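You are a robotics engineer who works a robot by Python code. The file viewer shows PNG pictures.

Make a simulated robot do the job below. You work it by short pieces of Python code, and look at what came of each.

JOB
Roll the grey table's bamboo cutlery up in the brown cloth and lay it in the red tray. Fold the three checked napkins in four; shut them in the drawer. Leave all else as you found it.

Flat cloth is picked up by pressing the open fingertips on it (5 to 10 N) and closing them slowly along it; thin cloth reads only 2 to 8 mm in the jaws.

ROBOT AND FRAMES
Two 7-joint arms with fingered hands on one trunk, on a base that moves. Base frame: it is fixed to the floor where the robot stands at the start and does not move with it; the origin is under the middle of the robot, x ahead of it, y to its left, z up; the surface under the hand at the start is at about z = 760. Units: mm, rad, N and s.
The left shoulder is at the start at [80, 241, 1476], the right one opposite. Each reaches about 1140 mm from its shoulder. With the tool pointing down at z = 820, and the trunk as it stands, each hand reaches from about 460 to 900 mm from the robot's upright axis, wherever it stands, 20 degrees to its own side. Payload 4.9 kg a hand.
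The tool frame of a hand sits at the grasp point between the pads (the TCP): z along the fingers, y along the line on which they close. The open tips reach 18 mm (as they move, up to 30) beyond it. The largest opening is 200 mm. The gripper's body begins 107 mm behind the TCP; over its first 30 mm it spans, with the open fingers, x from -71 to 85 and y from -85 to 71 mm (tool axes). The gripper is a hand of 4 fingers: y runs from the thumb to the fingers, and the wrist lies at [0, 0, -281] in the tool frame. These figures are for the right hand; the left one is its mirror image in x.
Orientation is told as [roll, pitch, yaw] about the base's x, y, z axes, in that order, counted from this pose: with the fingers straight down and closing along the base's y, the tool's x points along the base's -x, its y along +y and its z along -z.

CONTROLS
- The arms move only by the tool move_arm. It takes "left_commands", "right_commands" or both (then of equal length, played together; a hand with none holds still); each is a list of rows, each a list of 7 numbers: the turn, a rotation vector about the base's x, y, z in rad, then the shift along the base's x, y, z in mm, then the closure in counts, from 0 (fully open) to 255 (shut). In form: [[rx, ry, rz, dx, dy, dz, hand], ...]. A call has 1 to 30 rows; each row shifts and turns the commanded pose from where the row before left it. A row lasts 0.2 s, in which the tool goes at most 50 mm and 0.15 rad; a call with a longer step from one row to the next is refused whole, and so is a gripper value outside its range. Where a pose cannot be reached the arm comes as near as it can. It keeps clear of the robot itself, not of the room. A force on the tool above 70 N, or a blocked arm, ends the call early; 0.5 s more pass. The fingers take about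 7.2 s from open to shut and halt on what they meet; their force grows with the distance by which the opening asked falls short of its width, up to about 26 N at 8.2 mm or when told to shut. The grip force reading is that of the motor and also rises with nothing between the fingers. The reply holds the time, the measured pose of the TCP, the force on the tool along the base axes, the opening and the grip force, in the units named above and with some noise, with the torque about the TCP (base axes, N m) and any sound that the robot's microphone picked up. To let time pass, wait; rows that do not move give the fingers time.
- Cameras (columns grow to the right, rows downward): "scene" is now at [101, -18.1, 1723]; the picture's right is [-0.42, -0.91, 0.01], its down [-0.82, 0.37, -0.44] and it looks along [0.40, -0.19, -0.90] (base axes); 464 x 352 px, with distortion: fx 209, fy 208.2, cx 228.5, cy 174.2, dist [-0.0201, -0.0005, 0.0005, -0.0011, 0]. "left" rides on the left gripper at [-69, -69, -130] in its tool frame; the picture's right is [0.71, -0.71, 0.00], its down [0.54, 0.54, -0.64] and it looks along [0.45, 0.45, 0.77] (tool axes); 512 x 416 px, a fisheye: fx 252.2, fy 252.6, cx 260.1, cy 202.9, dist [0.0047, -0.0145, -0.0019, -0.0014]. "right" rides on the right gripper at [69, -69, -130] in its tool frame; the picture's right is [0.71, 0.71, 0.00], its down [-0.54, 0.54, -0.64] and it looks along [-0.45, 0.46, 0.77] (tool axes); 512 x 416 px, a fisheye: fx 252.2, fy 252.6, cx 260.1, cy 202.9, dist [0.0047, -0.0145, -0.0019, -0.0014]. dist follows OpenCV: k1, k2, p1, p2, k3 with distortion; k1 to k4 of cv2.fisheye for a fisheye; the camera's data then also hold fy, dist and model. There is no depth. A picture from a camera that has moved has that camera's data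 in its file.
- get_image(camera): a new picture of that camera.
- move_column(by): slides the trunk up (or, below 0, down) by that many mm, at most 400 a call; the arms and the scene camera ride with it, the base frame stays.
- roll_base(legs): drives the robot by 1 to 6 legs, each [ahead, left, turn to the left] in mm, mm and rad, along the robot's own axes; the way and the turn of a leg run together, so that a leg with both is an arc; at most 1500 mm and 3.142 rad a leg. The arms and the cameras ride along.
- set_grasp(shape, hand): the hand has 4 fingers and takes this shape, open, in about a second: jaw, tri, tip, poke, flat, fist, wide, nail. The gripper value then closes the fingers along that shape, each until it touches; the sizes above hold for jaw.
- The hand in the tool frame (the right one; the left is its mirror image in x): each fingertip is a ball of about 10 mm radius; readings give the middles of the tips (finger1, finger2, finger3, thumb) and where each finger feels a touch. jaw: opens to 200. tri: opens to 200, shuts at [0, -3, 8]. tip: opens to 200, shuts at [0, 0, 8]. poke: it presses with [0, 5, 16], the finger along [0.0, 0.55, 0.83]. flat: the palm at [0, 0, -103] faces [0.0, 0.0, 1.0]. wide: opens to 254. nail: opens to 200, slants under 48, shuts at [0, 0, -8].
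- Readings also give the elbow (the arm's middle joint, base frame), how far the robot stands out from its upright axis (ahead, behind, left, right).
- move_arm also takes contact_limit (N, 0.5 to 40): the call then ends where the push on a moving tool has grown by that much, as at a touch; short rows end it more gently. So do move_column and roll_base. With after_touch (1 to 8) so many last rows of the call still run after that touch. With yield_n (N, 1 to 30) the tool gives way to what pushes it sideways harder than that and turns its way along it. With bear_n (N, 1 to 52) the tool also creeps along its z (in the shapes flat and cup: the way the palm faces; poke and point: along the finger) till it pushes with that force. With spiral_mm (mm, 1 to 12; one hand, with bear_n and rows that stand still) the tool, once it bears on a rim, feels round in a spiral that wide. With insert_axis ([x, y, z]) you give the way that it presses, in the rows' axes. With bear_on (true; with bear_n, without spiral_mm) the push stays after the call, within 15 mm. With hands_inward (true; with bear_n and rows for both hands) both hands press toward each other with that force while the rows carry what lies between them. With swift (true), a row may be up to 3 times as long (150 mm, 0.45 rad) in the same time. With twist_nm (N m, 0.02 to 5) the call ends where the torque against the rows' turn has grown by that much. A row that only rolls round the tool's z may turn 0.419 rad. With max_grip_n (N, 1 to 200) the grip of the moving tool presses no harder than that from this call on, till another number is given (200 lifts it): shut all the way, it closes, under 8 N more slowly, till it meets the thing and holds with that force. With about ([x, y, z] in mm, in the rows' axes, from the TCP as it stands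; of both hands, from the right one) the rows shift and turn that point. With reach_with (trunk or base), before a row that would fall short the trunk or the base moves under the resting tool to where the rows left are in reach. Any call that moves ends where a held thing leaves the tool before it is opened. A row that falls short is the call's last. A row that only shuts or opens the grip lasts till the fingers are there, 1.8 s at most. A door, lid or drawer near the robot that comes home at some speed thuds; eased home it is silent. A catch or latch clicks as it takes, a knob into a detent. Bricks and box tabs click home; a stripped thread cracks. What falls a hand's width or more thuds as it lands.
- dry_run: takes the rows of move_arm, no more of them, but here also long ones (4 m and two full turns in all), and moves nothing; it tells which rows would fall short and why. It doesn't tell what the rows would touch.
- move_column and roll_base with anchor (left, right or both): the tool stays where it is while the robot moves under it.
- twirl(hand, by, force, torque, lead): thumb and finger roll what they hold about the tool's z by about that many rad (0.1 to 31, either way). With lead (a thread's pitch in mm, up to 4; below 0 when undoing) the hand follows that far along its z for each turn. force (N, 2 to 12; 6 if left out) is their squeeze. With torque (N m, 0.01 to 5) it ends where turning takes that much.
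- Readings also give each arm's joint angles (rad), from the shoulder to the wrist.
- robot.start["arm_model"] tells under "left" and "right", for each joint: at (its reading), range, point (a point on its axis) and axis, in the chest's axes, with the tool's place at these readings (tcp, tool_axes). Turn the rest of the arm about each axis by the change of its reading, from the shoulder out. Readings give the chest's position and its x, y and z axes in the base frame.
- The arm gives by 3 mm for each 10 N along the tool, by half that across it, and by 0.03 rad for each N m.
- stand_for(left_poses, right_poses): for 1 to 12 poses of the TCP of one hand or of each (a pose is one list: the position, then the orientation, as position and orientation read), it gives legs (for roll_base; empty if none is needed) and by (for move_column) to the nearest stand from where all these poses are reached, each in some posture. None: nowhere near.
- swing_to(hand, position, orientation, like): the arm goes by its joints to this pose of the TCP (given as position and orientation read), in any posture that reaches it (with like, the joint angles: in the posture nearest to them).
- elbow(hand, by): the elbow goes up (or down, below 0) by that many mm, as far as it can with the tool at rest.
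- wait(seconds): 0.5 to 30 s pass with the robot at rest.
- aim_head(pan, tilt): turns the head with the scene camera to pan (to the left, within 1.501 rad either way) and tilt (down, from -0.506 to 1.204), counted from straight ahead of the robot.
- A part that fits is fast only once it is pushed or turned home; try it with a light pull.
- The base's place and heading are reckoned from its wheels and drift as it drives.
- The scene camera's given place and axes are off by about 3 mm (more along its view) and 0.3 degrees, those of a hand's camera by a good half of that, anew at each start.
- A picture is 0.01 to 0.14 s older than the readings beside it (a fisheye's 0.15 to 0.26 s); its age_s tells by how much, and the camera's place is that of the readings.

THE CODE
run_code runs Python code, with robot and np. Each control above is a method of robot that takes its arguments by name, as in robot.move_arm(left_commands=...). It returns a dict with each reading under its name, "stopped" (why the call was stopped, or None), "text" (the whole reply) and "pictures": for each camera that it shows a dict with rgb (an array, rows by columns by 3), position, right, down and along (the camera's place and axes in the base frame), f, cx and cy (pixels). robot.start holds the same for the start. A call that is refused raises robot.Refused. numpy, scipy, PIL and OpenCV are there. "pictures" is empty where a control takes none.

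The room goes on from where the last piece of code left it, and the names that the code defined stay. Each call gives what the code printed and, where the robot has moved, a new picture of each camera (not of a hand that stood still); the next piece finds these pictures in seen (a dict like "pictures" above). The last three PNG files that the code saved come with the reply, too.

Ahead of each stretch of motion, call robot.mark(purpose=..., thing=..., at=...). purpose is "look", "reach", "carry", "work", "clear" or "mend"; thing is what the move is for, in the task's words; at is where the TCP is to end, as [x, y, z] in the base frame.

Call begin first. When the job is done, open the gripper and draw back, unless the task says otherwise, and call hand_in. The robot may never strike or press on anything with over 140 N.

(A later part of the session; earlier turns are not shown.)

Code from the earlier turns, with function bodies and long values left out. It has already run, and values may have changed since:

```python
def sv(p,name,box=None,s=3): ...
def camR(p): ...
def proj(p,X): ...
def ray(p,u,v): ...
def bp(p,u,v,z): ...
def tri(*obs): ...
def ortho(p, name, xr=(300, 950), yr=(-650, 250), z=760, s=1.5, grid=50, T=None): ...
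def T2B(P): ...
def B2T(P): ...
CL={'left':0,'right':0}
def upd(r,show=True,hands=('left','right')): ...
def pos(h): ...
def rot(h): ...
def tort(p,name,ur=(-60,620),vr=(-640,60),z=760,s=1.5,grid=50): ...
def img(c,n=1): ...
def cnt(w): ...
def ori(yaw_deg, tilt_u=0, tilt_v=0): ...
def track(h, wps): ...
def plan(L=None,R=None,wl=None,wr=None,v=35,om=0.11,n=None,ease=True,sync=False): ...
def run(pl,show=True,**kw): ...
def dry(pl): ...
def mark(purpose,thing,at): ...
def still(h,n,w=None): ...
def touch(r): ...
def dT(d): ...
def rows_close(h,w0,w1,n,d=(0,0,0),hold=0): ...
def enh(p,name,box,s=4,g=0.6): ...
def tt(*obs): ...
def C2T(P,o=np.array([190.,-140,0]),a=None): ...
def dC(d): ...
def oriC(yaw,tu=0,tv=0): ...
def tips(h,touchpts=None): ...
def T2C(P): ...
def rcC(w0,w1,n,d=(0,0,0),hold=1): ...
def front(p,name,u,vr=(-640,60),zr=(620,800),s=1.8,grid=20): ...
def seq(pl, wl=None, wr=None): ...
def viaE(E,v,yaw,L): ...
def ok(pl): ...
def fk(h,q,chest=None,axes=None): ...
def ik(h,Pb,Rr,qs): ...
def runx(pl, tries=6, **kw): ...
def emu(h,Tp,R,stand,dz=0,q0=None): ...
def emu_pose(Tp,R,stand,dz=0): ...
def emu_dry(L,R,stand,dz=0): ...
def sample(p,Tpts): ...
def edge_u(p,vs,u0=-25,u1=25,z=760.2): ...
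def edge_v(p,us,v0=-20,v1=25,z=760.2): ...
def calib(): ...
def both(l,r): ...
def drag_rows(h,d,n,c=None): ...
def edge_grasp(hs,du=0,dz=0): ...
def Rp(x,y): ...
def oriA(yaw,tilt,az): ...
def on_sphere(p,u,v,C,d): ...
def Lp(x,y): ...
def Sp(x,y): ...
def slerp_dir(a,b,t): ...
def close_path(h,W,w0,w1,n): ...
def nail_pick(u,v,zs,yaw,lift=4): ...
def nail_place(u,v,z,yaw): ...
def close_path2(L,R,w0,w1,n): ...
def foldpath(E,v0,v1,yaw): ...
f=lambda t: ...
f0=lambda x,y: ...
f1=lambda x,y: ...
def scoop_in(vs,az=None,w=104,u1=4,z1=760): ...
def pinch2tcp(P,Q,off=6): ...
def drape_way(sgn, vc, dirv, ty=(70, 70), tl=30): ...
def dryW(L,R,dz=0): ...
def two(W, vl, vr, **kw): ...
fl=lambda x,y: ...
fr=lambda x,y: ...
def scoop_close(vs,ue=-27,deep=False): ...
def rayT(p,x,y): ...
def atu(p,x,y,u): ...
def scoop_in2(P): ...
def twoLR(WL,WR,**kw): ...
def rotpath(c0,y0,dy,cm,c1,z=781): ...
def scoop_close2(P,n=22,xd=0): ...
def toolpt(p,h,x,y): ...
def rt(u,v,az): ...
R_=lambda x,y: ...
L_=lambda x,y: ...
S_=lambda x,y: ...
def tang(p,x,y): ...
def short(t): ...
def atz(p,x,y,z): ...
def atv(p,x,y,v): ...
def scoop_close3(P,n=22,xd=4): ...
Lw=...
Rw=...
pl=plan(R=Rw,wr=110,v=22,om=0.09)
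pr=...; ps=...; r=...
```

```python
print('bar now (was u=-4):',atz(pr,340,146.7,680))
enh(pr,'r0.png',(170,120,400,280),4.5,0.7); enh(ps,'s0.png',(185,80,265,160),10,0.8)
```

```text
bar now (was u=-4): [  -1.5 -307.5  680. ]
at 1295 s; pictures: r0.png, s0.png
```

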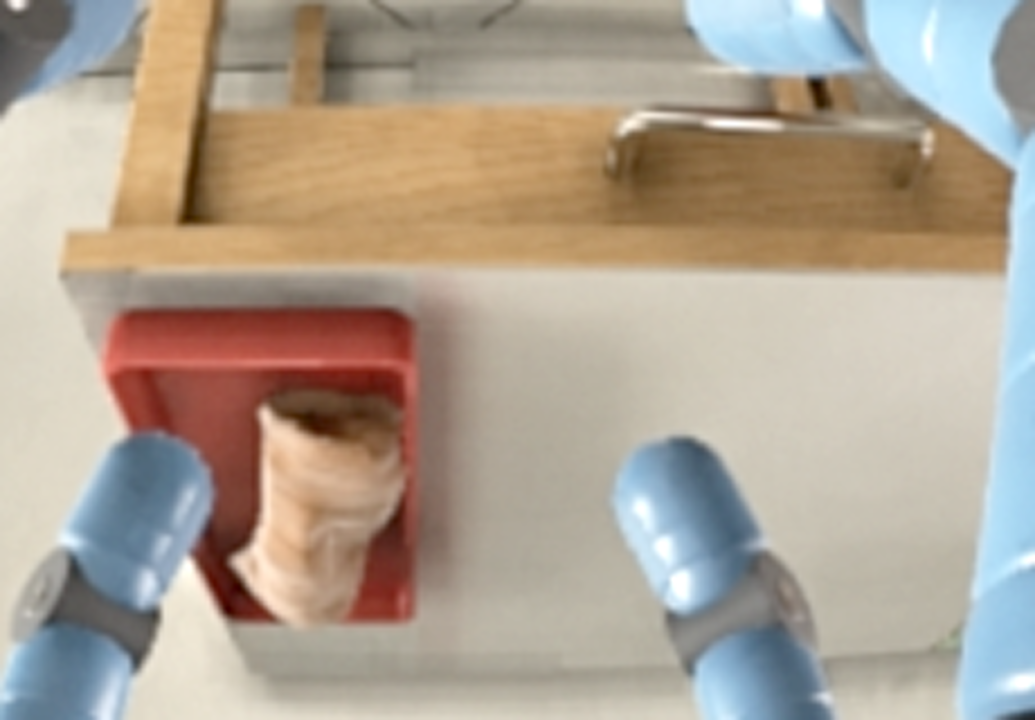

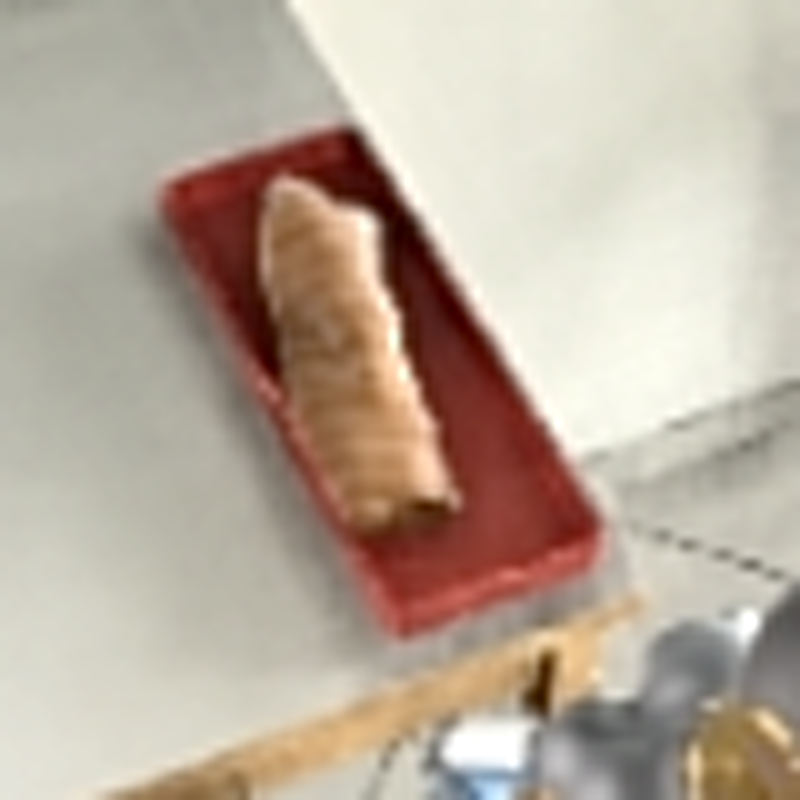

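Request:
hand_in()

```text
Handed in.
```

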